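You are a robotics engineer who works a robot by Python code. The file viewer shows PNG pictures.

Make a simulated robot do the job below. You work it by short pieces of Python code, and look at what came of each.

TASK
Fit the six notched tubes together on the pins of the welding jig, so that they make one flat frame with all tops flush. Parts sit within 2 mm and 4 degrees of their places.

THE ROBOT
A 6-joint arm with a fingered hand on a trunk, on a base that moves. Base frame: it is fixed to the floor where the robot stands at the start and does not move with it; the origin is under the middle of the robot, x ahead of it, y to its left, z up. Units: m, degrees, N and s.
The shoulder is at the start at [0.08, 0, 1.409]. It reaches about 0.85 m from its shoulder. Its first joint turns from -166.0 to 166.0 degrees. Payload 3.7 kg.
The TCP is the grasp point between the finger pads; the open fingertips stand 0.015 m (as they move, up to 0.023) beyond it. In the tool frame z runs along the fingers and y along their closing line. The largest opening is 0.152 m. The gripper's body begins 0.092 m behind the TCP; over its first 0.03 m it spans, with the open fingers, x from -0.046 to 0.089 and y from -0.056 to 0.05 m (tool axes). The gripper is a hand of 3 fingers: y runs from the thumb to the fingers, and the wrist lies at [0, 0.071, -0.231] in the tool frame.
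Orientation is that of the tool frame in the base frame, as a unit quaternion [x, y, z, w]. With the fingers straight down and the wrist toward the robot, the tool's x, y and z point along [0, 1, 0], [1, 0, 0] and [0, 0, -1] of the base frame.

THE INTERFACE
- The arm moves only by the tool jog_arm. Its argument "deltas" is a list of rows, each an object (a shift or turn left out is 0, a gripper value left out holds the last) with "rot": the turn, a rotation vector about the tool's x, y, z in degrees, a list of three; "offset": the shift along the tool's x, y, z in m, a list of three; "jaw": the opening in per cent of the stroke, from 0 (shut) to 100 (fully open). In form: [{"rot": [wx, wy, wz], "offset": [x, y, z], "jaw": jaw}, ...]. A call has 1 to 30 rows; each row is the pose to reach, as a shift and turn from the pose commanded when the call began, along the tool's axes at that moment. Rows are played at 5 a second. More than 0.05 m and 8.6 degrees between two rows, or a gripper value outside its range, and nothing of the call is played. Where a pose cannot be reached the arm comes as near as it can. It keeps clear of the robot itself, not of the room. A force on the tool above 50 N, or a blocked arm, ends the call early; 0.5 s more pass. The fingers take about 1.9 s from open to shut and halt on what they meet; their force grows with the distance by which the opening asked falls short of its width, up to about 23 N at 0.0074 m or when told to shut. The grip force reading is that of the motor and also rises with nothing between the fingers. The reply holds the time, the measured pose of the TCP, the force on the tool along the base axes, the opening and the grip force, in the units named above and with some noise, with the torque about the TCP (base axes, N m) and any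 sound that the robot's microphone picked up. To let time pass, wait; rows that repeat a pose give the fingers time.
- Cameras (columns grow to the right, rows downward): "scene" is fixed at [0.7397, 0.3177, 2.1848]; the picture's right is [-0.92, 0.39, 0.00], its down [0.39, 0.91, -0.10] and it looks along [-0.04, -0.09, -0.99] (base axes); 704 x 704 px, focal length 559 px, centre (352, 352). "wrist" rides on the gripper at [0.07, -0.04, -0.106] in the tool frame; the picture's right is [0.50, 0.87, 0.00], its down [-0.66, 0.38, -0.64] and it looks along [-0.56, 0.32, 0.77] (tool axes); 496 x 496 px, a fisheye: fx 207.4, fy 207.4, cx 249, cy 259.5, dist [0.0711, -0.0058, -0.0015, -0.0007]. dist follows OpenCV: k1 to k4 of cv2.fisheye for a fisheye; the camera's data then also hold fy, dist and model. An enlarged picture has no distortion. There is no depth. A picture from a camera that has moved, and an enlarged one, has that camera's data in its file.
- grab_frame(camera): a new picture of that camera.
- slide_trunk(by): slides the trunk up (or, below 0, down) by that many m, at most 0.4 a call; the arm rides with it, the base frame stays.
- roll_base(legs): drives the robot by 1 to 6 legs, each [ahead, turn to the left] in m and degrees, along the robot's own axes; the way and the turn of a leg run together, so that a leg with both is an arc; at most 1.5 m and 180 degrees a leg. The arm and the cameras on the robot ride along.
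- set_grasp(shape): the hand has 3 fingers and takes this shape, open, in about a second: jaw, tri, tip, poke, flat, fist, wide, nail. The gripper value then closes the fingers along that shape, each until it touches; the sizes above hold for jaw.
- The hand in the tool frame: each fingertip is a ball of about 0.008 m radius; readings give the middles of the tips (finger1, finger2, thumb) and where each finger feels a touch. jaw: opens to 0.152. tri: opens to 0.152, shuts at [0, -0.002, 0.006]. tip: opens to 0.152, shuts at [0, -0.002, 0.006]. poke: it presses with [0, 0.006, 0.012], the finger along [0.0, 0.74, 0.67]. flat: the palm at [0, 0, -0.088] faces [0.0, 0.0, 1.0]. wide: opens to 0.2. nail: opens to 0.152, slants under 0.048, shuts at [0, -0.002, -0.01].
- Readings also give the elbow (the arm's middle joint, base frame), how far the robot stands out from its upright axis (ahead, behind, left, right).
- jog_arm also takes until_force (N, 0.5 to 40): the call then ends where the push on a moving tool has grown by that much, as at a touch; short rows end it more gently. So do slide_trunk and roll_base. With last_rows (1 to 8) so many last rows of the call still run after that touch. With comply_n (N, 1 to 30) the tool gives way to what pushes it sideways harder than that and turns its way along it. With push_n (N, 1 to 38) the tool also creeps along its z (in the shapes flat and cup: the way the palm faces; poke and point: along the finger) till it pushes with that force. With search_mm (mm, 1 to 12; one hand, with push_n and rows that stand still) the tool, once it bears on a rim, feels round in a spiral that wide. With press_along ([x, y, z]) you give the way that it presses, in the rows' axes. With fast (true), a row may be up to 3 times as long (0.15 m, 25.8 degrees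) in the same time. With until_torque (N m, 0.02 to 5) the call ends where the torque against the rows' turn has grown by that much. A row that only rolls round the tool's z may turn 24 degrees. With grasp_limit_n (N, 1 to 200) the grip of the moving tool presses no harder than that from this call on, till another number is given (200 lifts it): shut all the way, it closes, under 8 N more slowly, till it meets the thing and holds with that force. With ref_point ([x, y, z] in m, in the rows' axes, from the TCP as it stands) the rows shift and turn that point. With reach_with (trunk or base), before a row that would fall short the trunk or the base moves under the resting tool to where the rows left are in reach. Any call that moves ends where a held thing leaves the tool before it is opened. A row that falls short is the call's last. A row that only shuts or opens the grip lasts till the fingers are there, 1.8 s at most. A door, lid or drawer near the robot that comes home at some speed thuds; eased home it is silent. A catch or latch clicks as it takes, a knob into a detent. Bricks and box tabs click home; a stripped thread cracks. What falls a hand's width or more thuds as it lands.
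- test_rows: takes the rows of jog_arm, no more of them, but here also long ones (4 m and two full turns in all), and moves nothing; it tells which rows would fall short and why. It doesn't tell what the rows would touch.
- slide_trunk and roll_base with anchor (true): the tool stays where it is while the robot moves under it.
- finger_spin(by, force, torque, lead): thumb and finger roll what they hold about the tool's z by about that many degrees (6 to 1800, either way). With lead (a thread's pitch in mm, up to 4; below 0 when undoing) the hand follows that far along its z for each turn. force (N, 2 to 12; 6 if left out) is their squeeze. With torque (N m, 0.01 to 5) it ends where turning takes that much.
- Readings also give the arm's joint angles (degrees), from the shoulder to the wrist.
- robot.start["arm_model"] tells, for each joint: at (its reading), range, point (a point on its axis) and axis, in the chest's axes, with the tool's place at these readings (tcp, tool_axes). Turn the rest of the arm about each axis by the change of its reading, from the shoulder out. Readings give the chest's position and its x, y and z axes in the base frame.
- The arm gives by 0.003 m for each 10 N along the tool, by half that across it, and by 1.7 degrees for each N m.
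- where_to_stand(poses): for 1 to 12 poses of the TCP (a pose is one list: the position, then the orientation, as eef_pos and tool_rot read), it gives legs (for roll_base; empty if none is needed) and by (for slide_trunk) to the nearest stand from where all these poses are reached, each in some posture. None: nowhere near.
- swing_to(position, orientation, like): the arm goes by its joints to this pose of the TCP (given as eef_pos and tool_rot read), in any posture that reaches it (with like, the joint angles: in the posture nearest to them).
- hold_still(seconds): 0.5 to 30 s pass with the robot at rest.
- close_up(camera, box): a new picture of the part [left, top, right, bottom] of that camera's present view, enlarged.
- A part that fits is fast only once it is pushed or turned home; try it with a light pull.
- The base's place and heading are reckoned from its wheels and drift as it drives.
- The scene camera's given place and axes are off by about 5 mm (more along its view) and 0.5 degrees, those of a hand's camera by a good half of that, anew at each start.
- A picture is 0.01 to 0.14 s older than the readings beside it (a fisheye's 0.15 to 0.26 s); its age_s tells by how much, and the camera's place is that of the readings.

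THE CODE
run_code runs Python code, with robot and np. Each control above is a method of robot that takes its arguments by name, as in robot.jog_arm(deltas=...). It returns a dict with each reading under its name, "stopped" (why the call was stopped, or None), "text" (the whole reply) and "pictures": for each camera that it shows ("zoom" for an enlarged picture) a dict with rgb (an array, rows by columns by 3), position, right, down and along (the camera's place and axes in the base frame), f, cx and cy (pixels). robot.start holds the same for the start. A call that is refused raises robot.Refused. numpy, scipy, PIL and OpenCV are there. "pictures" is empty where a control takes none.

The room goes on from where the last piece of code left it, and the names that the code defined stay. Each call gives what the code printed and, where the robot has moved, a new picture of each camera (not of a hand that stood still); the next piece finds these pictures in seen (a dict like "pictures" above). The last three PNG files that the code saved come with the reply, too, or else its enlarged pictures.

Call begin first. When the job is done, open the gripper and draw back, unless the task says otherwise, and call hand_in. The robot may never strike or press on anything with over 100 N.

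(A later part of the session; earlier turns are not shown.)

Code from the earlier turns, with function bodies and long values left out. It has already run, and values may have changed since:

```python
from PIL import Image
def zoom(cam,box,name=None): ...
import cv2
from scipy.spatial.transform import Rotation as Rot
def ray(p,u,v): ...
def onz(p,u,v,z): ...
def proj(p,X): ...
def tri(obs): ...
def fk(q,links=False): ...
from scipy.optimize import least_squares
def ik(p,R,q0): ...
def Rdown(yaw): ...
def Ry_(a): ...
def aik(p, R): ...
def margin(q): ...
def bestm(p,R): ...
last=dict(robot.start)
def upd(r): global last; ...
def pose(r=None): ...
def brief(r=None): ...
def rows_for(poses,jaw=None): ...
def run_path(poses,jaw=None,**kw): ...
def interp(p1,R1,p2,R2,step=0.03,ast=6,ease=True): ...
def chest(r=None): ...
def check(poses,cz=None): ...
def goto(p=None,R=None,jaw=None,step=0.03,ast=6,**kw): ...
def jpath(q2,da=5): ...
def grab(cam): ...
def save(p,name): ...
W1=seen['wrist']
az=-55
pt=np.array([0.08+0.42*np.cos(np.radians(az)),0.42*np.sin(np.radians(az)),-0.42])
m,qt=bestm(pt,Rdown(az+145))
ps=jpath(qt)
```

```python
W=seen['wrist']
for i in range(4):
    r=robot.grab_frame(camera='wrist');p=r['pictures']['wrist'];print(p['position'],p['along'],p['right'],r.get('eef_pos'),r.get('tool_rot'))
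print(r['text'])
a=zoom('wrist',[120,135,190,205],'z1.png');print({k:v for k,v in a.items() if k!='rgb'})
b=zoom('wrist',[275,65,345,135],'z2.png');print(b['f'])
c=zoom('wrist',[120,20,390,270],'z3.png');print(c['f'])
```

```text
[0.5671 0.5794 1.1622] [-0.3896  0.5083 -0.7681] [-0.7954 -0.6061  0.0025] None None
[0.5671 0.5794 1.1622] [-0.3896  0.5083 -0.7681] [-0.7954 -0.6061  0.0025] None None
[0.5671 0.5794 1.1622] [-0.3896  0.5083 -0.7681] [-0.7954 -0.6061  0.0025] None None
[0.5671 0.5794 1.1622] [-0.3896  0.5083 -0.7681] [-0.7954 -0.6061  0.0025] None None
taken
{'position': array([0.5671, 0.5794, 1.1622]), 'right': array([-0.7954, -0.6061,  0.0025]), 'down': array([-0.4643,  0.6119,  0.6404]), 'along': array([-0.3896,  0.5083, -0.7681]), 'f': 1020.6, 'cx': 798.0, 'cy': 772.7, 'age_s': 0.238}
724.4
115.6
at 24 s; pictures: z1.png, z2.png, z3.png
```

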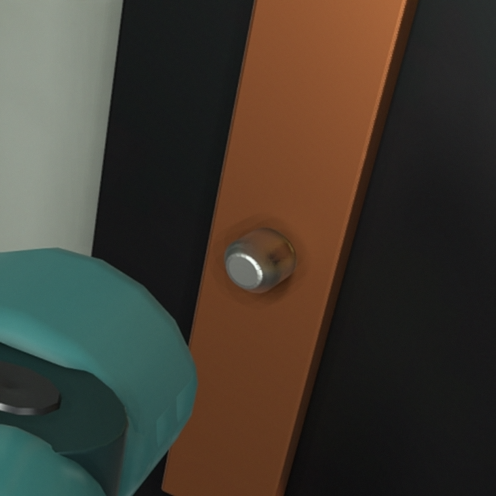

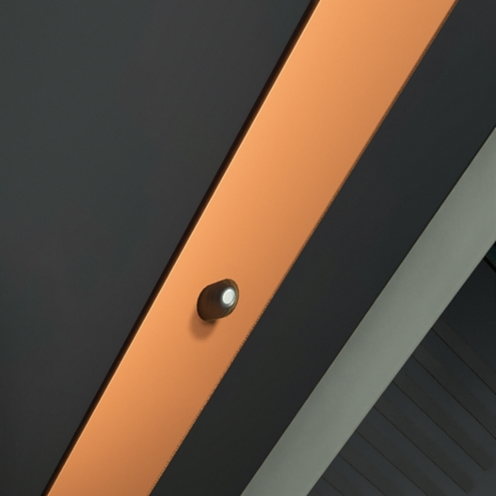

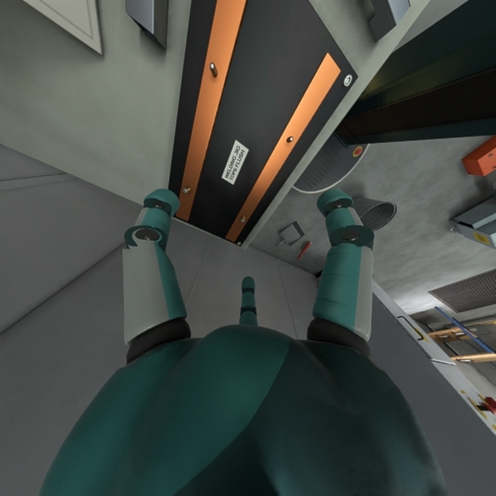

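```python
P=[];Q=[];CP=[];CA=[];FF=[]
for i in range(8):
    r=upd(robot.hold_still(seconds=0.5));p=grab('wrist')
    P.append(r['eef_pos']);Q.append(r['tool_rot']);CP.append(p['position']);CA.append(p['along']);FF.append(r['contact_force'])
print(np.array(P));print(np.array(Q));print(np.array(CP));print(np.array(CA));print(np.array(FF));print(r['text'])
def zoom_at(cam,X,half=35,base=None):
    base=base or grab(cam)
    u,v=proj(base,X)[0];n=base['rgb'].shape[0]
    b=[int(round(u-half)),int(round(v-half)),int(round(u+half)),int(round(v+half))]
    b=[max(0,b[0]),max(0,b[1]),min(n,b[2]),min(n,b[3])]
    return zoom(cam,b)
def rect(p,c,ex,ey,w,h,res):
    # orthographic picture of the plane through c spanned by ex (right), ey (down)
    nx,ny=int(w/res),int(h/res)
    gx,gy=np.meshgrid((np.arange(nx)-(nx-1)/2)*res,(np.arange(ny)-(ny-1)/2)*res)
    X=np.array(c)+gx.reshape(-1,1)*np.array(ex)+gy.reshape(-1,1)*np.array(ey)
    uv=proj(p,X).astype(np.float32)-0.5
    return cv2.remap(p['rgb'],uv[:,0].reshape(ny,nx),uv[:,1].reshape(ny,nx),cv2.INTER_LINEAR)
W=grab('wrist')
Lc=onz(W,228,126,0.86);print(Lc)
z=zoom_at('wrist',Lc,40)
ed=np.array([np.cos(np.radians(4.7)),np.sin(np.radians(4.7)),0]);es=np.array([-ed[1],ed[0],0]);ez=np.array([0,0,1.])
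Image.fromarray(rect(z,Lc,-es,-ed,0.12,0.08,0.00015)).save('z1.png');save(z,'z2.png')
```

```text
[[0.5169 0.6431 1.0552]
 [0.5169 0.6432 1.0552]
 [0.5169 0.6432 1.0552]
 [0.5169 0.6432 1.0552]
 [0.5169 0.6432 1.0552]
 [0.5169 0.6432 1.0552]
 [0.5169 0.6432 1.0552]
 [0.5169 0.6432 1.0552]]
[[ 0.75  -0.661  0.     0.001]
 [ 0.75  -0.661  0.     0.001]
 [ 0.75  -0.661  0.     0.001]
 [ 0.75  -0.661  0.     0.001]
 [ 0.75  -0.661  0.     0.001]
 [ 0.75  -0.661  0.     0.001]
 [ 0.75  -0.661  0.     0.001]
 [ 0.75  -0.661  0.     0.001]]
[[0.567  0.5792 1.1622]
 [0.567  0.5792 1.1622]
 [0.5671 0.5793 1.1622]
 [0.5671 0.5793 1.1621]
 [0.5671 0.5793 1.1621]
 [0.5671 0.5793 1.1622]
 [0.5671 0.5793 1.1622]
 [0.5671 0.5793 1.1622]]
[[-0.3893  0.5087 -0.7679]
 [-0.3892  0.5086 -0.768 ]
 [-0.3893  0.5086 -0.768 ]
 [-0.3893  0.5086 -0.7679]
 [-0.3893  0.5086 -0.768 ]
 [-0.3893  0.5086 -0.768 ]
 [-0.3893  0.5087 -0.7679]
 [-0.3893  0.5086 -0.768 ]]
[[ 0.7 -0.6  0.6]
 [-0.3 -0.9  0.2]
 [-1.2 -0.4 -0.7]
 [-0.4  0.7  0.3]
 [-0.1  0.6  1.2]
 [-1.1 -0.4  0.4]
 [ 0.4  0.9 -0.1]
 [-0.1  0.2 -0.9]]
time_s: 27.7
eef_pos: [0.5169, 0.6432, 1.0552]
tool_rot: [0.75, -0.661, 0.0, 0.001]
contact_force: [-0.1, 0.2, -0.9]
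mean force: [-0.09, 0.02, -0.3]
wrist_torque: [0.01, 0.01, 0.03]
finger_gap: 0.1518
grasp_force: 0.1
shape: jaw
fingertips: [[0.073, 0.042, 0.0062], [-0.0728, 0.0426, 0.0055], [0.0001, -0.0838, 0.0059]]
joint angles: [48.5, 16.6, 0.0, 109.9, -25.5, -94.0, -147.8]
elbow: [0.2946, 0.462, 1.1557]
trunk travel left (down, up): [-0.836, 0.004]
robot x, y, heading: [0.2227, 0.2845, 97.2]
stands out: [0.404, 0.268, 0.304, 0.436]
chest position: [0.2179, 0.2836, 1.4759]
chest axes: [[-0.1248, 0.9922, 0.0], [-0.9922, -0.1248, 0.0001], [0.0001, 0.0, 1.0]]
[0.5765 0.6119 0.86  ]
at 28 s; pictures: scene, wrist, z1.png, z2.png
```

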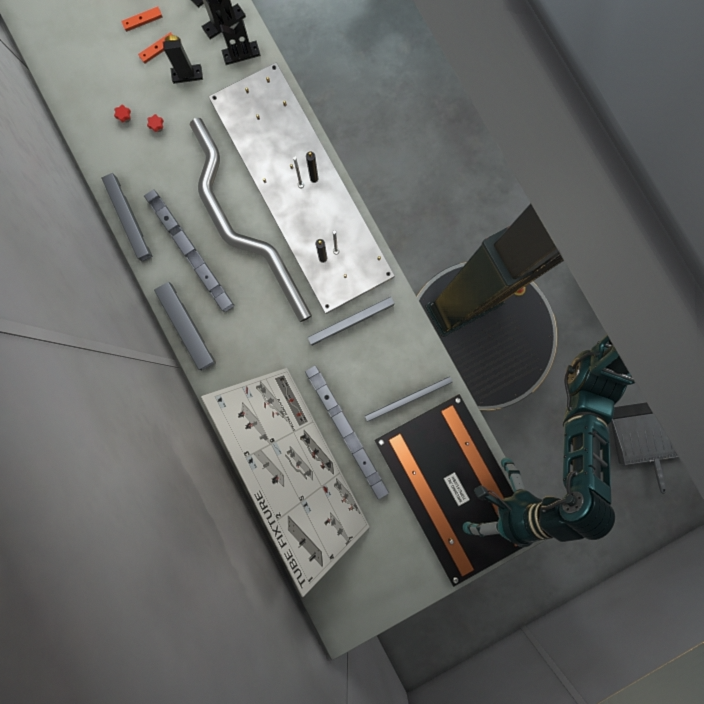

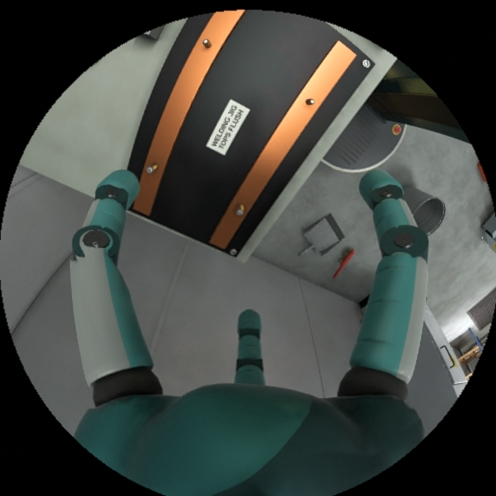

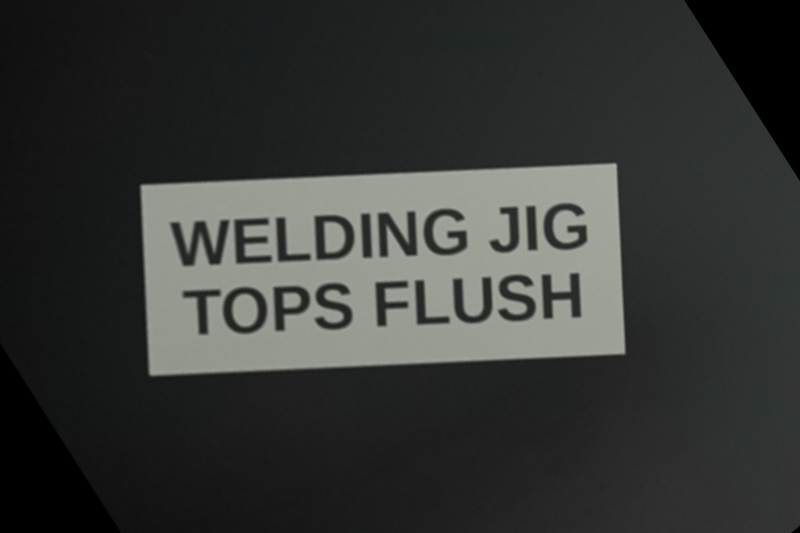

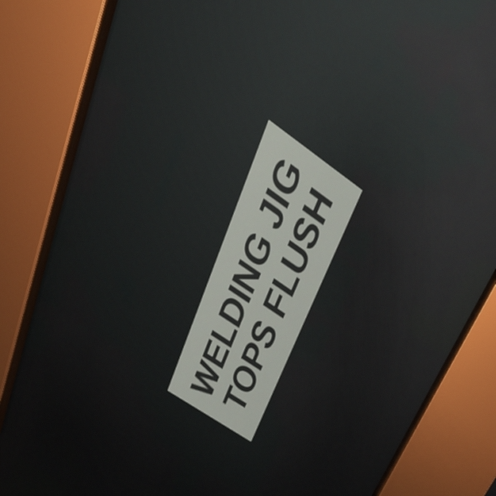

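```python
from scipy.ndimage import map_coordinates, gaussian_filter
def gray(p): return p['rgb'].astype(float).mean(2)
def edge_pts(G,a,b,hw=4,n=25,t0=0.1,t1=0.9,sign=0):
    a=np.array(a,float);b=np.array(b,float);d=(b-a)/np.linalg.norm(b-a);nr=np.array([-d[1],d[0]]);ss=np.arange(-hw,hw+.01,0.25);out=[]
    for t in np.linspace(t0,t1,n):
        c=a+(b-a)*t
        pr=np.mean([map_coordinates(G,[(c[1]+k*d[1]+ss*nr[1]-.5),(c[0]+k*d[0]+ss*nr[0]-.5)],order=1,mode='nearest') for k in (-1.5,-.5,.5,1.5)],0)
        g=np.gradient(gaussian_filter(pr,2));g=np.abs(g) if sign==0 else g*sign
        i=int(np.argmax(g[2:-2]))+2;lo,hi=max(0,i-5),min(len(ss),i+6);w=np.clip(g[lo:hi]-0.4*g[i],0,None)
        if w.sum()>0: out.append(c+nr*(w@ss[lo:hi])/w.sum())
    return np.array(out)
def fitline(P):
    for _ in range(3):
        m=P.mean(0);u,s,vt=np.linalg.svd(P-m);nr=vt[1];e=np.abs((P-m)@nr);P=P[e<=max(0.15,2.5*np.median(e))]
    return np.r_[nr,-nr@m]
def label_corners(z):
    im=z['rgb'].astype(int);G=gray(z);sat=(im.max(2)-im.min(2))/np.maximum(im.max(2),1)
    Gs=gaussian_filter(G,1);n=G.shape[0];cen=Gs[n//2-40:n//2+40,n//2-40:n//2+40];th=0.5*(np.percentile(cen,97)+np.percentile(cen,5))
    m=((Gs>th)&(sat<0.35)).astype(np.uint8)
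    cs,_=cv2.findContours(m,cv2.RETR_EXTERNAL,cv2.CHAIN_APPROX_NONE)
    cs=[c for c in cs if cv2.contourArea(c)>1500]
    c=max(cs,key=lambda c:cv2.pointPolygonTest(c,(n/2,n/2),True))
    h=cv2.convexHull(c);ap=cv2.approxPolyDP(h,0.03*cv2.arcLength(h,True),True)[:,0,:]+0.5
    if len(ap)!=4: return None
    Ls=[fitline(edge_pts(G,ap[i],ap[(i+1)%4],hw=3.5)) for i in range(4)]
    C=[]
    for i in range(4):
        x=np.cross(Ls[i-1],Ls[i]);C.append(x[:2]/x[2])
    C=np.array(C);X=np.array([onz(z,u,v,0.86) for u,v in C]);X-=X.mean(0)
    return C[np.argsort(np.arctan2(X@es,X@ed))]
print(label_corners(z))
def Rt(yaw,tx=0,ty=0): return Rdown(yaw)@Rot.from_rotvec(np.radians([tx,ty,0])).as_matrix()
Lc=np.array([0.576,0.614,0.86])
cands=[(0.58,0.61,0.97,187,0,0),(0.53,0.56,0.96,187,0,0),(0.60,0.53,0.96,187,0,0),(0.58,0.68,1.0,187,0,0),(0.55,0.60,0.96,160,0,0),(0.56,0.62,0.96,130,0,0),
(0.53,0.60,1.0,140,-15,0),(0.56,0.58,1.0,150,0,20),(0.56,0.58,1.0,187,-10,20),(0.54,0.58,1.0,175,-20,-15),(0.50,0.52,1.03,170,-25,0),(0.60,0.66,1.03,165,0,15)]
cp,cR=pose()
for cnd in cands:
    p=np.array(cnd[:3]);R=Rt(*cnd[3:]);print(cnd,min(check(interp(cp,cR,p,R))));cp,cR=p,R
```

```text
[[362.6403 190.2951]
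 [268.7132 119.5339]
 [167.3618 390.565 ]
 [251.0792 441.9134]]
(0.58, 0.61, 0.97, 187, 0, 0) 22
(0.53, 0.56, 0.96, 187, 0, 0) 21
(0.6, 0.53, 0.96, 187, 0, 0) 11
(0.58, 0.68, 1.0, 187, 0, 0) 12
(0.55, 0.6, 0.96, 160, 0, 0) 29
(0.56, 0.62, 0.96, 130, 0, 0) 13
(0.53, 0.6, 1.0, 140, -15, 0) 8
(0.56, 0.58, 1.0, 150, 0, 20) 8
(0.56, 0.58, 1.0, 187, -10, 20) 12
(0.54, 0.58, 1.0, 175, -20, -15) 15
(0.5, 0.52, 1.03, 170, -25, 0) 4
(0.6, 0.66, 1.03, 165, 0, 15) 5
at 28 s; pictures: none, as the robot has not moved
```

```python
CAL=[(z,label_corners(z),pose())]
for cnd in cands:
    goto(cnd[:3],Rt(*cnd[3:]));upd(robot.hold_still(seconds=0.6))
    W=grab('wrist');uv=proj(W,np.array([Lc+a*es*0.042+b*ed*0.02 for a in(-1,1) for b in(-1,1)]))
    half=int(np.abs(uv-proj(W,Lc)).max())+3
    zz=zoom_at('wrist',Lc,half,W)
    try: C=label_corners(zz)
    except Exception as e: C=None
    print(cnd,pose()[0]-cnd[:3],last['chest position'][2],proj(W,Lc),half,zz['f'],None if C is None else np.mean([onz(zz,u,v,.86) for u,v in C],0))
    CAL.append((zz,C,pose()))
M=np.concatenate([np.concatenate([cv2.resize(CAL[1+4*i+j][0]['rgb'],(248,248)) for j in range(4)],1) for i in range(3)],0)
Image.fromarray(M).save('z1.png')
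```

```text
(0.58, 0.61, 0.97, 187, 0, 0) [ 0.0012  0.0014 -0.0013] 1.4759 [[249.8074 194.2583]] 45 1020.6 [0.5739 0.6142 0.86  ]
(0.53, 0.56, 0.96, 187, 0, 0) [-0.0003 -0.0012  0.002 ] 1.4759 [[186.5589 207.4918]] 43 1018.1 [0.5757 0.6162 0.86  ]
(0.6, 0.53, 0.96, 187, 0, 0) [ 0.0018 -0.001  -0.0006] 1.4759 [[224.616  253.9295]] 34 1470.0 [0.5732 0.6169 0.86  ]
(0.58, 0.68, 1.0, 187, 0, 0) [-0.0016  0.0014 -0.0013] 1.4759 [[286.7709 136.8376]] 44 780.1 [0.5743 0.6134 0.86  ]
(0.55, 0.6, 0.96, 160, 0, 0) [ 0.0014 -0.0021  0.0011] 1.4759 [[223.8759 201.4913]] 42 1095.4 [0.5751 0.6145 0.86  ]
(0.56, 0.62, 0.96, 130, 0, 0) [ 0.0004  0.0014 -0.0001] 1.4759 [[231.4914 190.811 ]] 48 930.2 [0.5744 0.6143 0.86  ]
(0.53, 0.6, 1.0, 140, -15, 0) [0.0009 0.0007 0.001 ] 1.4759 [[186.7781 187.189 ]] 40 1040.5 [0.5762 0.6156 0.86  ]
(0.56, 0.58, 1.0, 150, 0, 20) [-0.0011 -0.0023 -0.001 ] 1.4759 [[219.7237 240.4267]] 36 1368.4 [0.5756 0.6169 0.86  ]
(0.56, 0.58, 1.0, 187, -10, 20) [-0.0016  0.0018 -0.0002] 1.4759 [[188.4916 220.7473]] 40 1125.8 [0.5745 0.6159 0.86  ]
(0.54, 0.58, 1.0, 175, -20, -15) [ 0.0017 -0.0002  0.0002] 1.4759 [[185.9819 153.5377]] 41 871.2 [0.576  0.6151 0.86  ]
(0.5, 0.52, 1.03, 170, -25, 0) [-0.001  -0.0009  0.0008] 1.4759 [[129.5797 209.5208]] 30 1167.6 [0.5726 0.6293 0.86  ]
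(0.6, 0.66, 1.03, 165, 0, 15) [-0.0005  0.0009 -0.0001] 1.4759 [[258.6081 172.2643]] 36 1193.8 [0.5738 0.6138 0.86  ]
at 59 s; pictures: scene, wrist, z1.png
```

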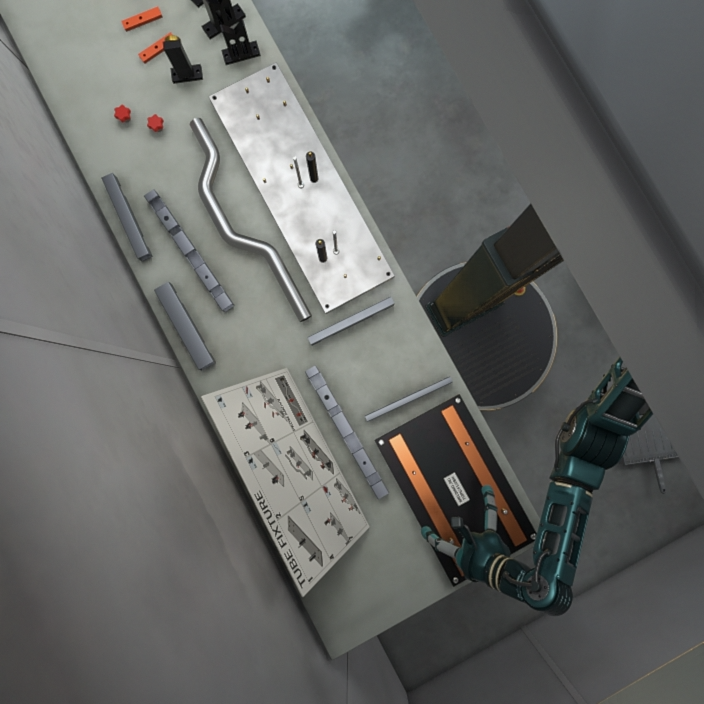

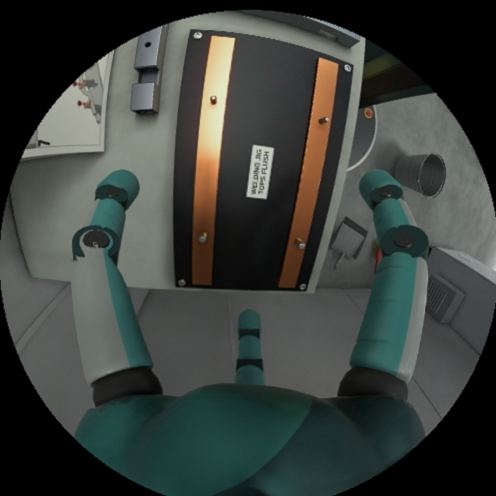

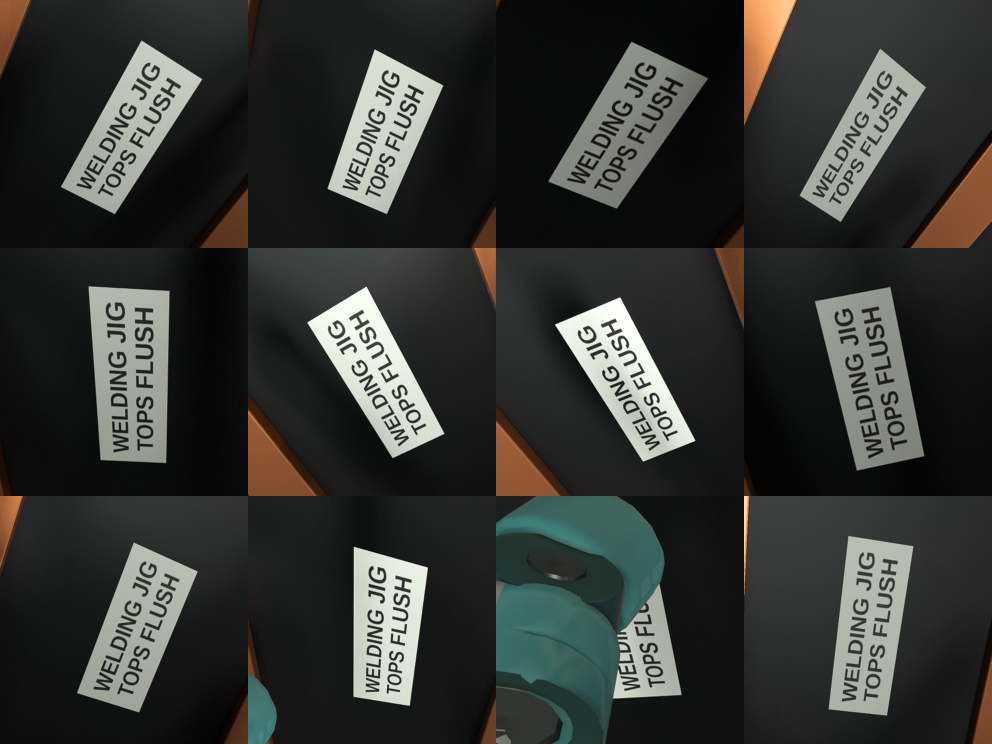

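```python
def cam_apply(p,x):
    Rc=np.array([p['right'],p['down'],p['along']]).T
    u,s,vt=np.linalg.svd(Rc);Rc=u@vt
    q=dict(p);q['position']=np.array(p['position'])+Rc@x[:3]
    R2=Rc@Rot.from_rotvec(x[3:6]).as_matrix();q['right'],q['down'],q['along']=R2.T
    return q
good=[c for i,c in enumerate(CAL) if i!=11]
def lab_pts(y):
    a=np.array([np.cos(y[3]),np.sin(y[3]),0]);b=np.array([-a[1],a[0],0])
    return np.array([y[:3]+i*a*y[4]/2+j*b*y[5]/2 for i,j in [(-1,-1),(1,-1),(1,1),(-1,1)]])
def res(x):
    X=lab_pts(x[6:]);out=[]
    for z_,C,_ in good:
        q=cam_apply(z_,x[:6])
        for k in range(4):
            o,d=ray(q,*C[k]);v=X[k]-o;out+=list((v-d*(v@d))*1000)
    return np.r_[out,x[:3]/0.003*0.2,x[3:6]/0.005*0.2]
s=least_squares(res,np.r_[np.zeros(6),Lc,0.12,0.03,0.07],x_scale=1e-3)
XW=s.x[:6];print(s.x[:3]*1000,np.degrees(s.x[3:6]),s.x[6:9],np.degrees(s.x[9]),s.x[10:])
print(np.linalg.norm(s.fun[:-6].reshape(-1,4,3),axis=2))
cov=np.linalg.inv(s.jac.T@s.jac)*np.mean(s.fun**2)*1.5*4;print(np.sqrt(np.diag(cov))*1000)
LAB=s.x[6:]
```

```text
[-1.278   1.0791  4.9235] [0.5686 0.1037 0.2782] [0.5749 0.6144 0.8617] 7.122306864626684 [0.0281 0.07  ]
[[0.2185 0.2979 0.2758 0.2308]
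 [0.4891 0.4248 0.2726 0.2784]
 [0.3864 0.3066 0.3258 0.4261]
 [0.2622 0.2603 0.4515 0.4878]
 [0.6248 0.5733 0.7561 0.7836]
 [0.6012 0.653  0.6254 0.5143]
 [0.3866 0.5338 0.6753 0.5581]
 [0.6055 0.6472 0.4025 0.4326]
 [0.6927 0.7535 0.7147 0.7151]
 [0.38   0.4487 0.3846 0.2986]
 [0.4244 0.4897 0.2711 0.2132]
 [0.7196 0.6683 0.4176 0.4405]]
[1.1414 1.0386 0.6057 3.6439 4.2398 2.0018 0.3291 0.3012 0.7038 3.5642 0.2159 0.2894]
at 59 s; pictures: none, as the robot has not moved
```

```python
def wz(X,half=35,base=None):
    return cam_apply(zoom_at('wrist',X,half,base),XW)
def label_pose():
    W=cam_apply(grab('wrist'),XW);Lc_=LAB[:3]
    uv=proj(W,lab_pts(LAB));half=int(np.abs(uv-proj(W,Lc_)).max())+8
    zz=wz(Lc_,half,W);C=label_corners(zz)
    X=np.array([onz(zz,u,v,LAB[2]) for u,v in C]);e=(X[3]+X[2]-X[0]-X[1])
    return X.mean(0),np.degrees(np.arctan2(e[1],e[0]))-90,np.linalg.norm(e)/2
goto([0.58,0.61,0.95],Rdown(187));upd(robot.hold_still(seconds=0.6))
p_prev=pose()[0];print(p_prev,label_pose())
for dv in [(0.002,0,0),(0.002,0,0),(0.002,0,0),(-0.002,0,0),(-0.002,0,0),(-0.002,0,0),(0,0.002,0),(0,0.002,0),(0,0.002,0),(0,-0.002,0),(0,-0.002,0),(0,-0.002,0),(0,0,-0.005),(0,0,-0.005),(0,0,0.005),(0,0,0.005)]:
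    p,R=pose();run_path([(p+dv,R)]);p1=pose()[0];upd(robot.hold_still(seconds=0.5));p2,R2=pose();l=label_pose()
    print(np.array(dv)*1000,'moved',np.round((p1-p)*1000,1),np.round((p2-p)*1000,1),'label',np.round((l[0]-LAB[:3])*1000,2)[:2],round(l[1],2),round(l[2]*1000,2))
```

```text
[0.5812 0.6097 0.9503] (array([0.5745, 0.6149, 0.8617]), np.float64(6.965950325987407), np.float64(0.06976336831451524))
[2. 0. 0.] moved [1.4 0.1 0.1] [1.3 0.  0. ] label [0.23 0.03] 6.91 69.97
[2. 0. 0.] moved [ 3.6  0.1 -0.5] [ 3.6  0.  -0.4] label [-0.35  1.59] 6.95 69.87
[2. 0. 0.] moved [ 1.7 -0.9 -0.1] [ 1.7 -0.8  0. ] label [0.88 1.67] 6.96 70.11
[-2.  0.  0.] moved [-2.4  0.5  0. ] [-2.4  0.5  0. ] label [0.82 0.17] 6.92 69.69
[-2.  0.  0.] moved [-2.4 -0.8  0.7] [-2.3 -0.8  0.7] label [-0.24 -0.25] 6.98 69.62
[-2.  0.  0.] moved [-1.7 -0.6 -2. ] [-1.6 -0.7 -2. ] label [-0.1  -1.43] 7.01 69.91
[0. 2. 0.] moved [0.3 1.9 0.9] [0.3 1.9 1. ] label [-0.34  0.92] 6.99 70.02
[0. 2. 0.] moved [-2.2  3.8 -0.4] [-2.3  3.9 -0.4] label [0.26 1.35] 6.97 69.96
[0. 2. 0.] moved [ 0.8  2.  -1.4] [ 0.9  2.1 -1.2] label [ 1.72 -0.63] 6.98 70.33
[ 0. -2.  0.] moved [ 0.6 -0.9  0.4] [ 0.7 -0.7  0.4] label [ 0.04 -0.55] 6.91 69.87
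[ 0. -2.  0.] moved [ 0.1 -4.   0.5] [ 0.2 -4.   0.4] label [ 0.52 -0.74] 7.0 69.57
[ 0. -2.  0.] moved [-0.3 -0.7  0.8] [-0.4 -0.7  0.8] label [ 0.3  -0.49] 6.98 70.19
[ 0.  0. -5.] moved [ 1.6 -0.5 -5.7] [ 1.5 -0.5 -5.6] label [0.12 1.09] 6.98 70.13
[ 0.  0. -5.] moved [-1.6  0.  -4.5] [-1.5  0.1 -4.4] label [-0.56  0.13] 7.0 69.79
[0. 0. 5.] moved [ 1.5 -0.7  6.5] [ 1.4 -0.8  6.1] label [0.59 1.46] 6.91 69.88
[0. 0. 5.] moved [-1.1  0.3  3.8] [-0.9  0.4  3.8] label [0.19 1.55] 6.98 69.83
at 78 s; pictures: scene, wrist, 159_zoom.png, 163_zoom.png, 167_zoom.png
```

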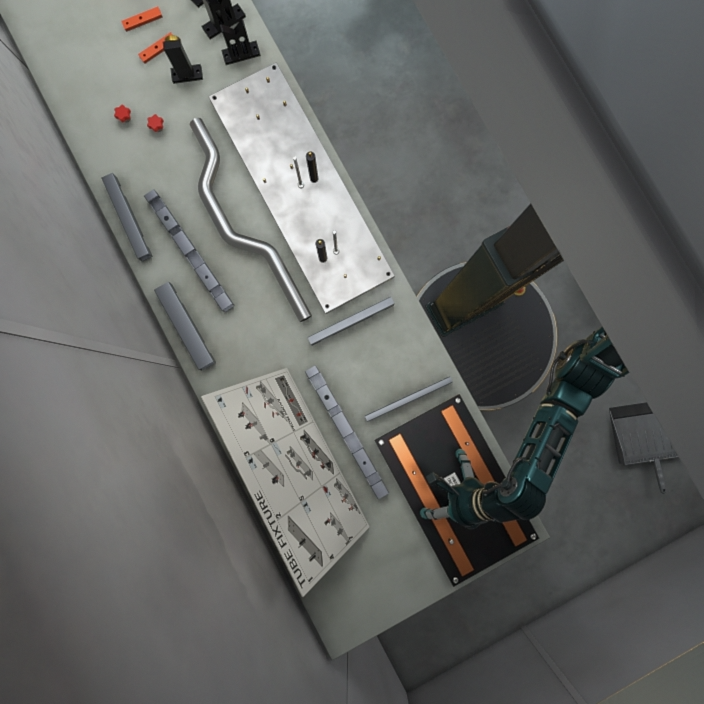

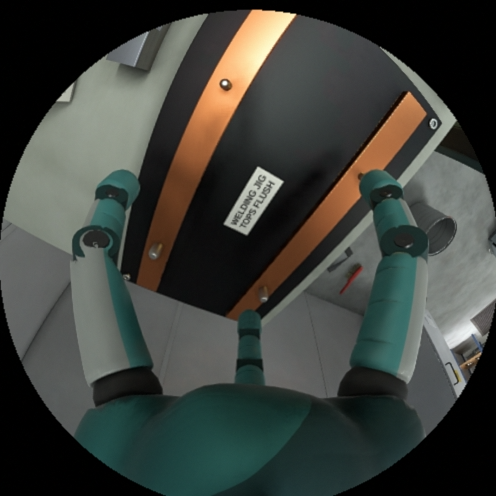

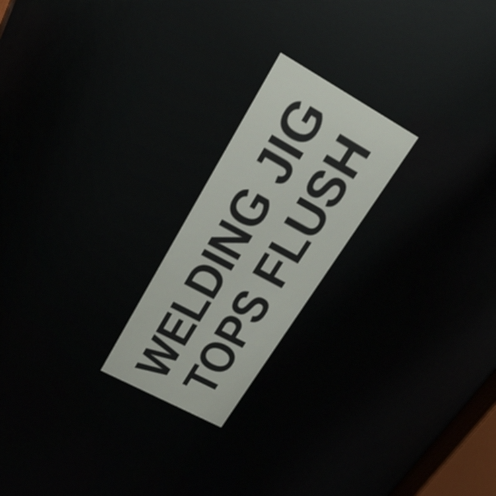

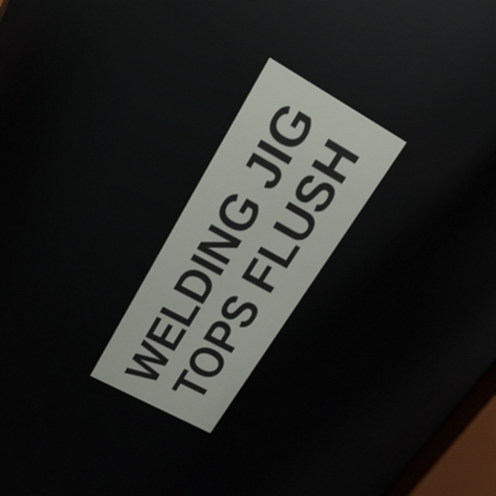

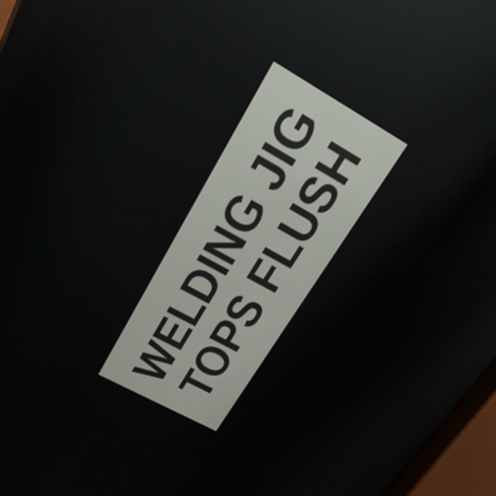

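```python
Wfix=cam_apply(grab('wrist'),XW);p00,R00=pose()
def label_fixed():
    W=grab('wrist');uv=proj(Wfix,LAB[:3])[0];h=56
    zz=zoom('wrist',[int(uv[0]-h),int(uv[1]-h),int(uv[0]+h),int(uv[1]+h)]);C=label_corners(zz)
    for k in ['position','right','down','along']: zz[k]=Wfix[k]
    X=np.array([onz(zz,u,v,LAB[2]) for u,v in C]);e=(X[3]+X[2]-X[0]-X[1])
    return X.mean(0),np.degrees(np.arctan2(e[1],e[0]))-90,np.linalg.norm(e)/2
l0=label_fixed();cum=np.zeros(3)
for dv in [(0.001,0,0)]*4+[(-0.001,0,0)]*4+[(0,0.001,0)]*4+[(0,-0.001,0)]*4:
    cum+=dv
    upd(robot.jog_arm(deltas=[{'offset':(R00.T@dv).tolist()}]));upd(robot.hold_still(seconds=0.5));p2,R2=pose();l=label_fixed()
    print('cmd',np.round(cum*1000,1),'read',np.round((p2-p00)*1000,1),np.round(np.degrees(Rot.from_matrix(R2@R00.T).as_rotvec()),2),'true',np.round(-(l[0]-l0[0])*1000,2)[:2],round(l[1]-l0[1],2),round(l[2]*1000,2))
Image.fromarray(np.zeros((8,8,3),np.uint8)).save('z1.png')
```

```text
cmd [1. 0. 0.] read [ 1.8 -0.1 -1.1] [-0.08 -0.09 -0.  ] true [ 1.24 -0.32] -0.02 69.82
cmd [2. 0. 0.] read [1.7 0.3 0.3] [-0.08 -0.09 -0.  ] true [1.72 0.64] -0.01 69.92
cmd [3. 0. 0.] read [ 2.4 -0.2  0.9] [ 0.09 -0.08  0.  ] true [2.81 0.24] -0.01 69.9
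cmd [4. 0. 0.] read [ 3.6 -1.2  0.8] [ 0.09 -0.08  0.  ] true [ 3.92 -0.14] -0.01 69.97
cmd [3. 0. 0.] read [2.9 0.2 0.1] [-0.16 -0.01 -0.  ] true [2.64 0.61] -0.01 69.63
cmd [2. 0. 0.] read [0.  0.4 0.1] [-0.15 -0.17 -0.  ] true [1.44 0.37] -0.01 69.91
cmd [1. 0. 0.] read [ 2.2 -1.3 -0.2] [-0.15 -0.17 -0.  ] true [ 1.23 -0.61] -0.02 69.92
cmd [0. 0. 0.] read [-0.1 -0.4  0.1] [-0.16 -0.01  0.08] true [-0.05 -0.04] -0.04 69.99
cmd [0. 1. 0.] read [1.5 1.5 0.1] [-0.08 -0.09 -0.09] true [0.47 0.86] -0.01 70.06
cmd [0. 2. 0.] read [0.8 1.3 0. ] [-0.08 -0.09 -0.09] true [0.67 1.13] -0.01 70.09
cmd [0. 3. 0.] read [-1.1  1.2 -0.6] [-0.08 -0.09 -0.09] true [0.15 2.19] -0.01 70.11
cmd [0. 4. 0.] read [0.6 3.1 0.9] [-0.08 -0.09 -0.09] true [-0.32  3.37] -0.04 70.18
cmd [0. 3. 0.] read [ 0.   0.9 -0.7] [-0.08 -0.09 -0.09] true [-0.52  2.46] -0.06 70.19
cmd [0. 2. 0.] read [-0.5  1.6 -0.5] [-0.09  0.08 -0.09] true [-0.67  2.42] -0.03 70.06
cmd [0. 1. 0.] read [-0.1  0.7 -1.1] [-0.08 -0.09  0.08] true [0.01 0.91] -0.02 70.01
cmd [0. 0. 0.] read [-1.2  0.2  0.6] [-0.01  0.16  0.  ] true [-0.33 -0.17] -0.01 70.06
at 94 s; pictures: scene, wrist, z1.png
```

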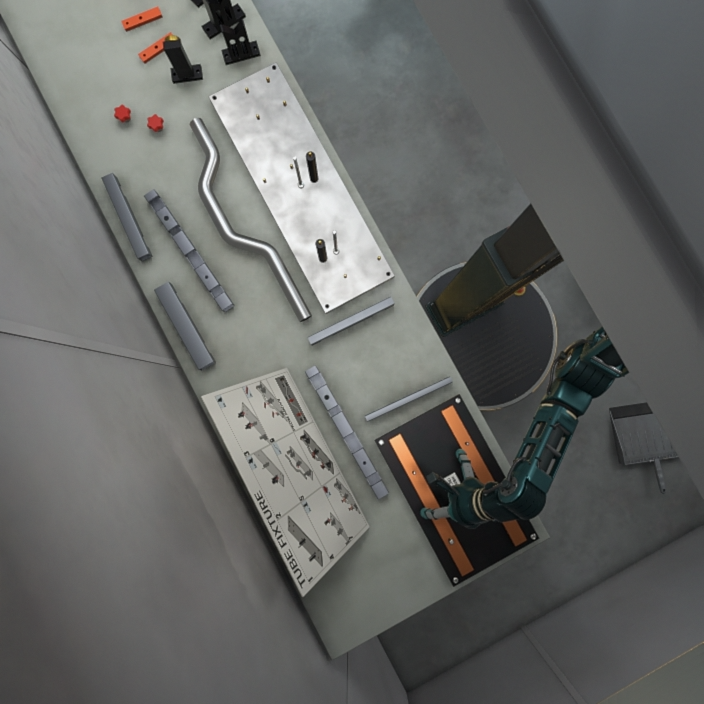

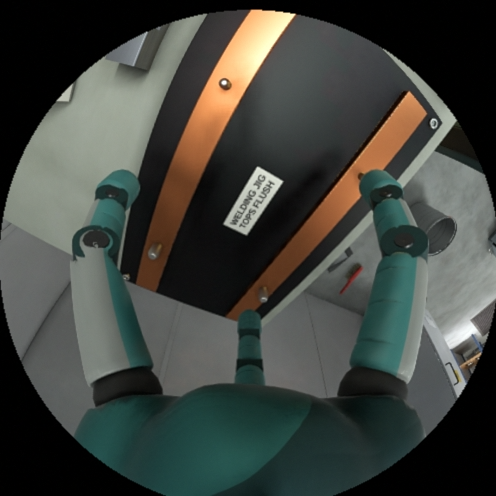

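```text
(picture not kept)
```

```python
CMD=[p00.copy()+np.array([0.0001,-0.0005,0]),R00.copy()]
def resync():
    CMD[0],CMD[1]=pose()
def rows_for(poses,jaw=None):
    p,R=CMD;rows=[]
    for pp,RR in poses:
        d={'offset':(R.T@(pp-p)).tolist(),'rot':np.degrees(Rot.from_matrix(R.T@RR).as_rotvec()).tolist()}
        if jaw is not None: d['jaw']=jaw
        rows.append(d)
    return rows
def run_path(poses,jaw=None,**kw):
    r=None
    for i in range(0,len(poses),30):
        ch=poses[i:i+30]
        r=upd(robot.jog_arm(deltas=rows_for(ch,jaw),**kw))
        if r['stopped']: print('STOPPED',r['stopped']);resync();break
        CMD[0],CMD[1]=np.array(ch[-1][0]),np.array(ch[-1][1])
        p,R=pose()
        if np.linalg.norm(p-CMD[0])>0.006: print('OFF TARGET',p-CMD[0],r['text']);resync();break
    return r
def goto(p=None,R=None,jaw=None,step=0.03,ast=6,minm=1,**kw):
    p1,R1=CMD
    p=p1 if p is None else np.array(p,float);R=R1 if R is None else R
    ps=interp(p1,R1,p,R,step,ast);m=check(ps)
    if min(m)<minm and min(m)<m[0]: raise Exception('margin %s'%m)
    return run_path(ps,jaw,**kw)
def still(t=0.6): return upd(robot.hold_still(seconds=t))
def jf(a,b,z=None,L=None):
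    L=LAB if L is None else L
    e1=np.array([np.cos(L[3]),np.sin(L[3]),0]);e2=np.array([-e1[1],e1[0],0]);X=L[:3]+a*e1+b*e2
    if z is not None: X[2]=z
    return X
PINS=[(-0.07,-0.085),(0.07,-0.085),(-0.07,0.085),(0.07,0.085)]
SV=[]
for cnd in [(0.575,0.61,0.99,187),(0.53,0.58,0.97,187),(0.62,0.64,0.97,187),(0.56,0.64,0.97,135),(0.58,0.53,0.97,150)]:
    goto(cnd[:3],Rdown(cnd[3]));still()
    W=cam_apply(grab('wrist'),XW)
    uv=proj(W,lab_pts(LAB));half=int(np.abs(uv-proj(W,LAB[:3])).max())+6
    v={'W':W,'lab':wz(LAB[:3],half,W),'pins':[wz(jf(a,b,0.88),26,W) for a,b in PINS]}
    SV.append(v);print(pose()[0]-CMD[0])
e1=jf(1,0)-jf(0,0);e2=jf(0,1)-jf(0,0)
M=np.concatenate([np.concatenate([rect(v['pins'][k],jf(*PINS[k],0.885),e1,-e2,0.04,0.04,0.04/250.01*1.0)[:250,:250] for k in range(4)],1) for v in SV],0)
Image.fromarray(M).save('z1.png')
```

```text
[ 0.0005  0.     -0.0011]
[-0.0006  0.0008  0.0002]
[ 0.0006  0.0003 -0.0002]
[-0.001   0.0005 -0.0002]
[-0.0008  0.0012  0.0019]
at 106 s; pictures: scene, wrist, z1.png
```

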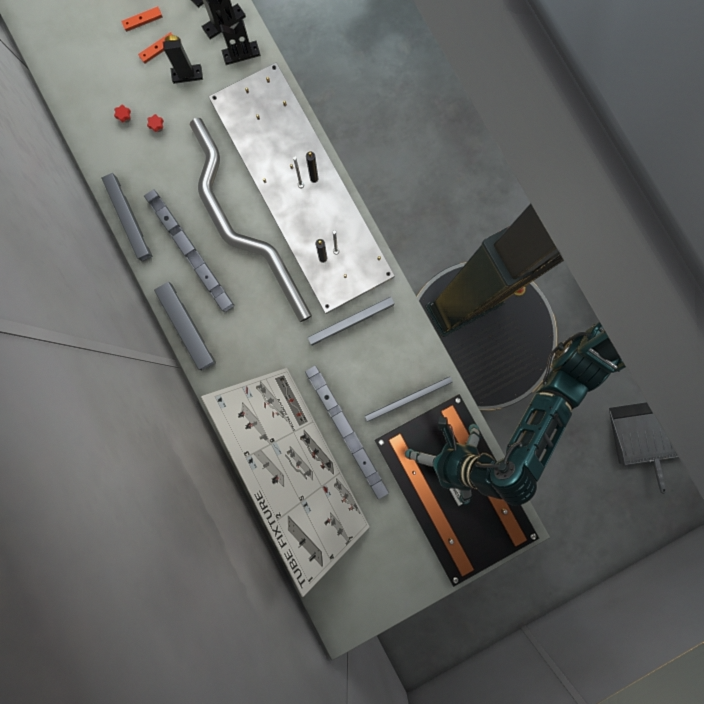

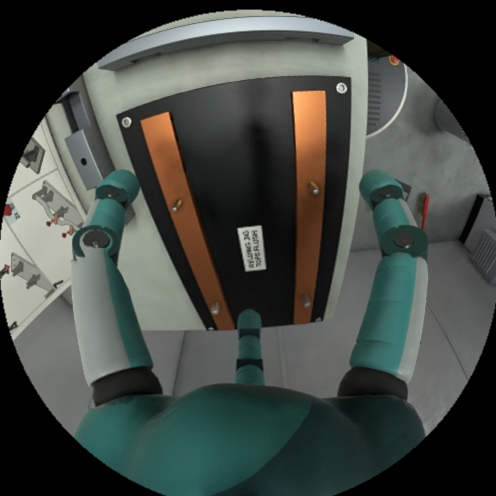

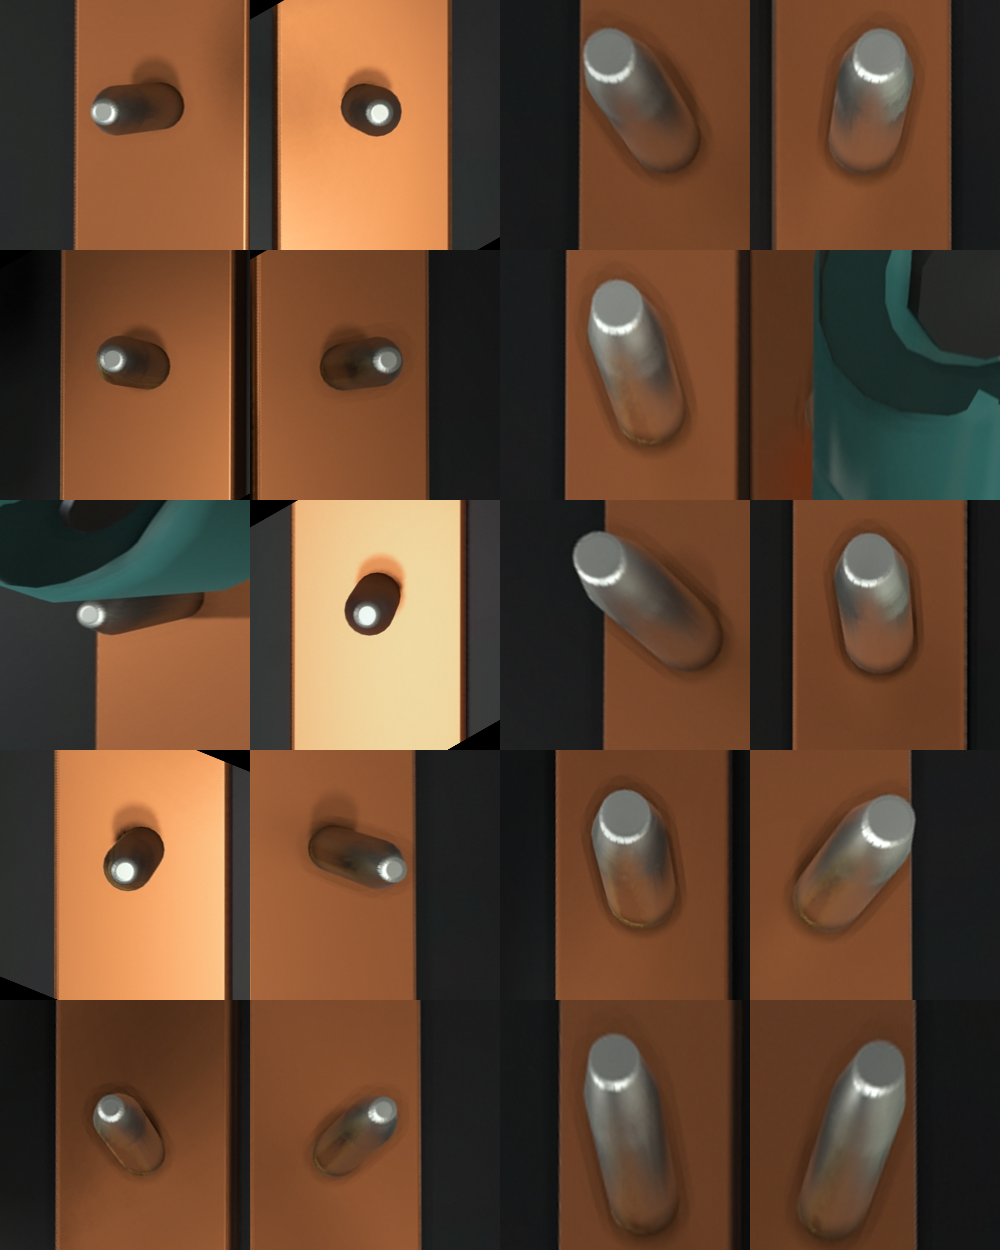

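```python
tp=[[(104,112),(130,112),(110,54),(130,54)],[(112,110),(137,110),(117,56),None],[(90,115),(117,115),(99,57),(120,59)],[(125,121),(142,119),(125,65),(139,70)],[(110,108),(133,111),(114,60),(129,66)]]
def uncal(p,x):
    Rc=np.array([p['right'],p['down'],p['along']]).T@Rot.from_rotvec(-x[3:6]).as_matrix()
    q=dict(p);q['position']=p['position']-Rc@x[:3];q['right'],q['down'],q['along']=Rc.T;return q
views=[[(z_,C[k],('L',k)) for k in range(4)] for z_,C,_ in good]
for v,t in zip(SV,tp):
    C=label_corners(v['lab']);o=[(uncal(v['lab'],XW),C[k],('L',k)) for k in range(4)]
    for k in range(4):
        if t[k] is None: continue
        X=jf(*PINS[k],0.885)+(t[k][0]-124.5)*0.00016*e1-(t[k][1]-124.5)*0.00016*e2
        o.append((uncal(v['pins'][k],XW),proj(v['pins'][k],X)[0],('P',k)))
    views.append(o)
nv=len(views)
# camera-frame directions once
obs=[]
for i,o in enumerate(views):
    p=cam_apply(o[0][0],np.zeros(6));Rc=np.array([p['right'],p['down'],p['along']]).T
    D=np.array([[(uv[0]-z_['cx'])/z_['f'],(uv[1]-z_['cy'])/z_['f'],1] for z_,uv,_ in o]);D/=np.linalg.norm(D,axis=1)[:,None]
    obs.append((p['position'],Rc,D,[t for _,_,t in o]))
def res2(x):
    L=x[6:12];XL=lab_pts(L);XP=x[12:20].reshape(4,2);out=[]
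    for i,(o,Rc,D,ts) in enumerate(obs):
        dv=x[21+6*i:27+6*i];o2=o+Rc@x[:3]+dv[:3];R2=Rot.from_rotvec(dv[3:]).as_matrix()@Rc@Rot.from_rotvec(x[3:6]).as_matrix()
        X=np.array([XL[k] if t=='L' else jf(*XP[k],x[20],L) for t,k in ts]);d=D@R2.T;v=X-o2
        e=v-d*(v*d).sum(1)[:,None];w=np.array([1/0.00008 if t=='L' else 1/0.0002 for t,k in ts])
        out+=[(e*w[:,None]).ravel(),dv[:3]/0.0006,dv[3:]/0.0007]
    return np.concatenate(out+[x[:3]/0.003,x[3:6]/0.006])
s=least_squares(res2,np.r_[XW,LAB,np.ravel(PINS),0.89,np.zeros(6*nv)],x_scale=1e-3)
sd=np.sqrt(np.diag(np.linalg.inv(s.jac.T@s.jac)))
print('rms',np.sqrt(np.mean(s.fun**2)));print(s.x[:3]*1000,np.degrees(s.x[3:6]),sd[:3]*1000,np.degrees(sd[3:6]))
print('label',s.x[6:12],sd[6:9]*1000);print(s.x[12:20].reshape(4,2)*1000,s.x[20],sd[12:21]*1000)
XW=s.x[:6].copy();LAB=s.x[6:12].copy();PINXY=s.x[12:20].reshape(4,2).copy();ZPIN=s.x[20]
```

```text
rms 0.37888220786617394
[ 0.2921 -0.9032  4.1045] [ 0.1251 -0.1185  0.1612] [0.5229 0.6486 0.7864] [0.0566 0.1026 0.1106]
label [0.5745 0.6142 0.8612 0.1232 0.0282 0.0704] [0.4176 0.401  0.9405]
[[-70.356  -83.4503]
 [ 70.3491 -83.4354]
 [-70.2807  92.598 ]
 [ 70.5084  92.5315]] 0.888499271994957 [0.2305 0.2523 0.2239 0.2529 0.2336 0.3259 0.2306 0.3288 0.9247]
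at 106 s; pictures: none, as the robot has not moved
```

```python
def res3(x): return np.r_[res2(x),(x[11]-0.07)/0.00004,(x[10]-0.028)/0.00005,(x[14]-x[12]-0.14)/0.0001,(x[18]-x[16]-0.14)/0.0001]
s=least_squares(res3,s.x,x_scale=1e-3)
print('rms',np.sqrt(np.mean(s.fun**2)));print(s.x[:3]*1000,np.degrees(s.x[3:6]));print('label',s.x[6:12]);print(s.x[12:20].reshape(4,2)*1000,s.x[20])
XW=s.x[:6].copy();LAB=s.x[6:12].copy();PINXY=s.x[12:20].reshape(4,2).copy();ZPIN=s.x[20]
def wgrab(): 
    W=grab('wrist');return fixcam(W)
CAMT=None
def fixcam(p): return cam_apply(p,XW)
goto([0.68,0.45,0.99],Rdown(165));still()
W=wgrab();save(W,'z1.png');brief()
```

```text
rms 0.3964943534218258
[ 0.1973 -0.745   4.7552] [ 0.1376 -0.105   0.1505]
label [0.5744 0.6142 0.862  0.1235 0.0281 0.07  ]
[[-69.9979 -82.9886]
 [ 69.988  -82.9721]
 [-69.8907  92.0963]
 [ 70.1152  92.0279]] 0.8891560148619633
p [0.68   0.4499 0.9908] yaw 165.05 z [-0.0048 -0.0037 -1.    ] F [0.7, 0.2, -0.2] T [0.0, 0.03, 0.01] gap 0.1518 gf 0.2 stop None
   q [82.4, 21.7, 0.0, 86.9, -19.5, -73.8, -150.8] base [0.2227, 0.2845, 97.2] chest z 1.4759 t 108.1
at 108 s; pictures: scene, wrist, z1.png
```

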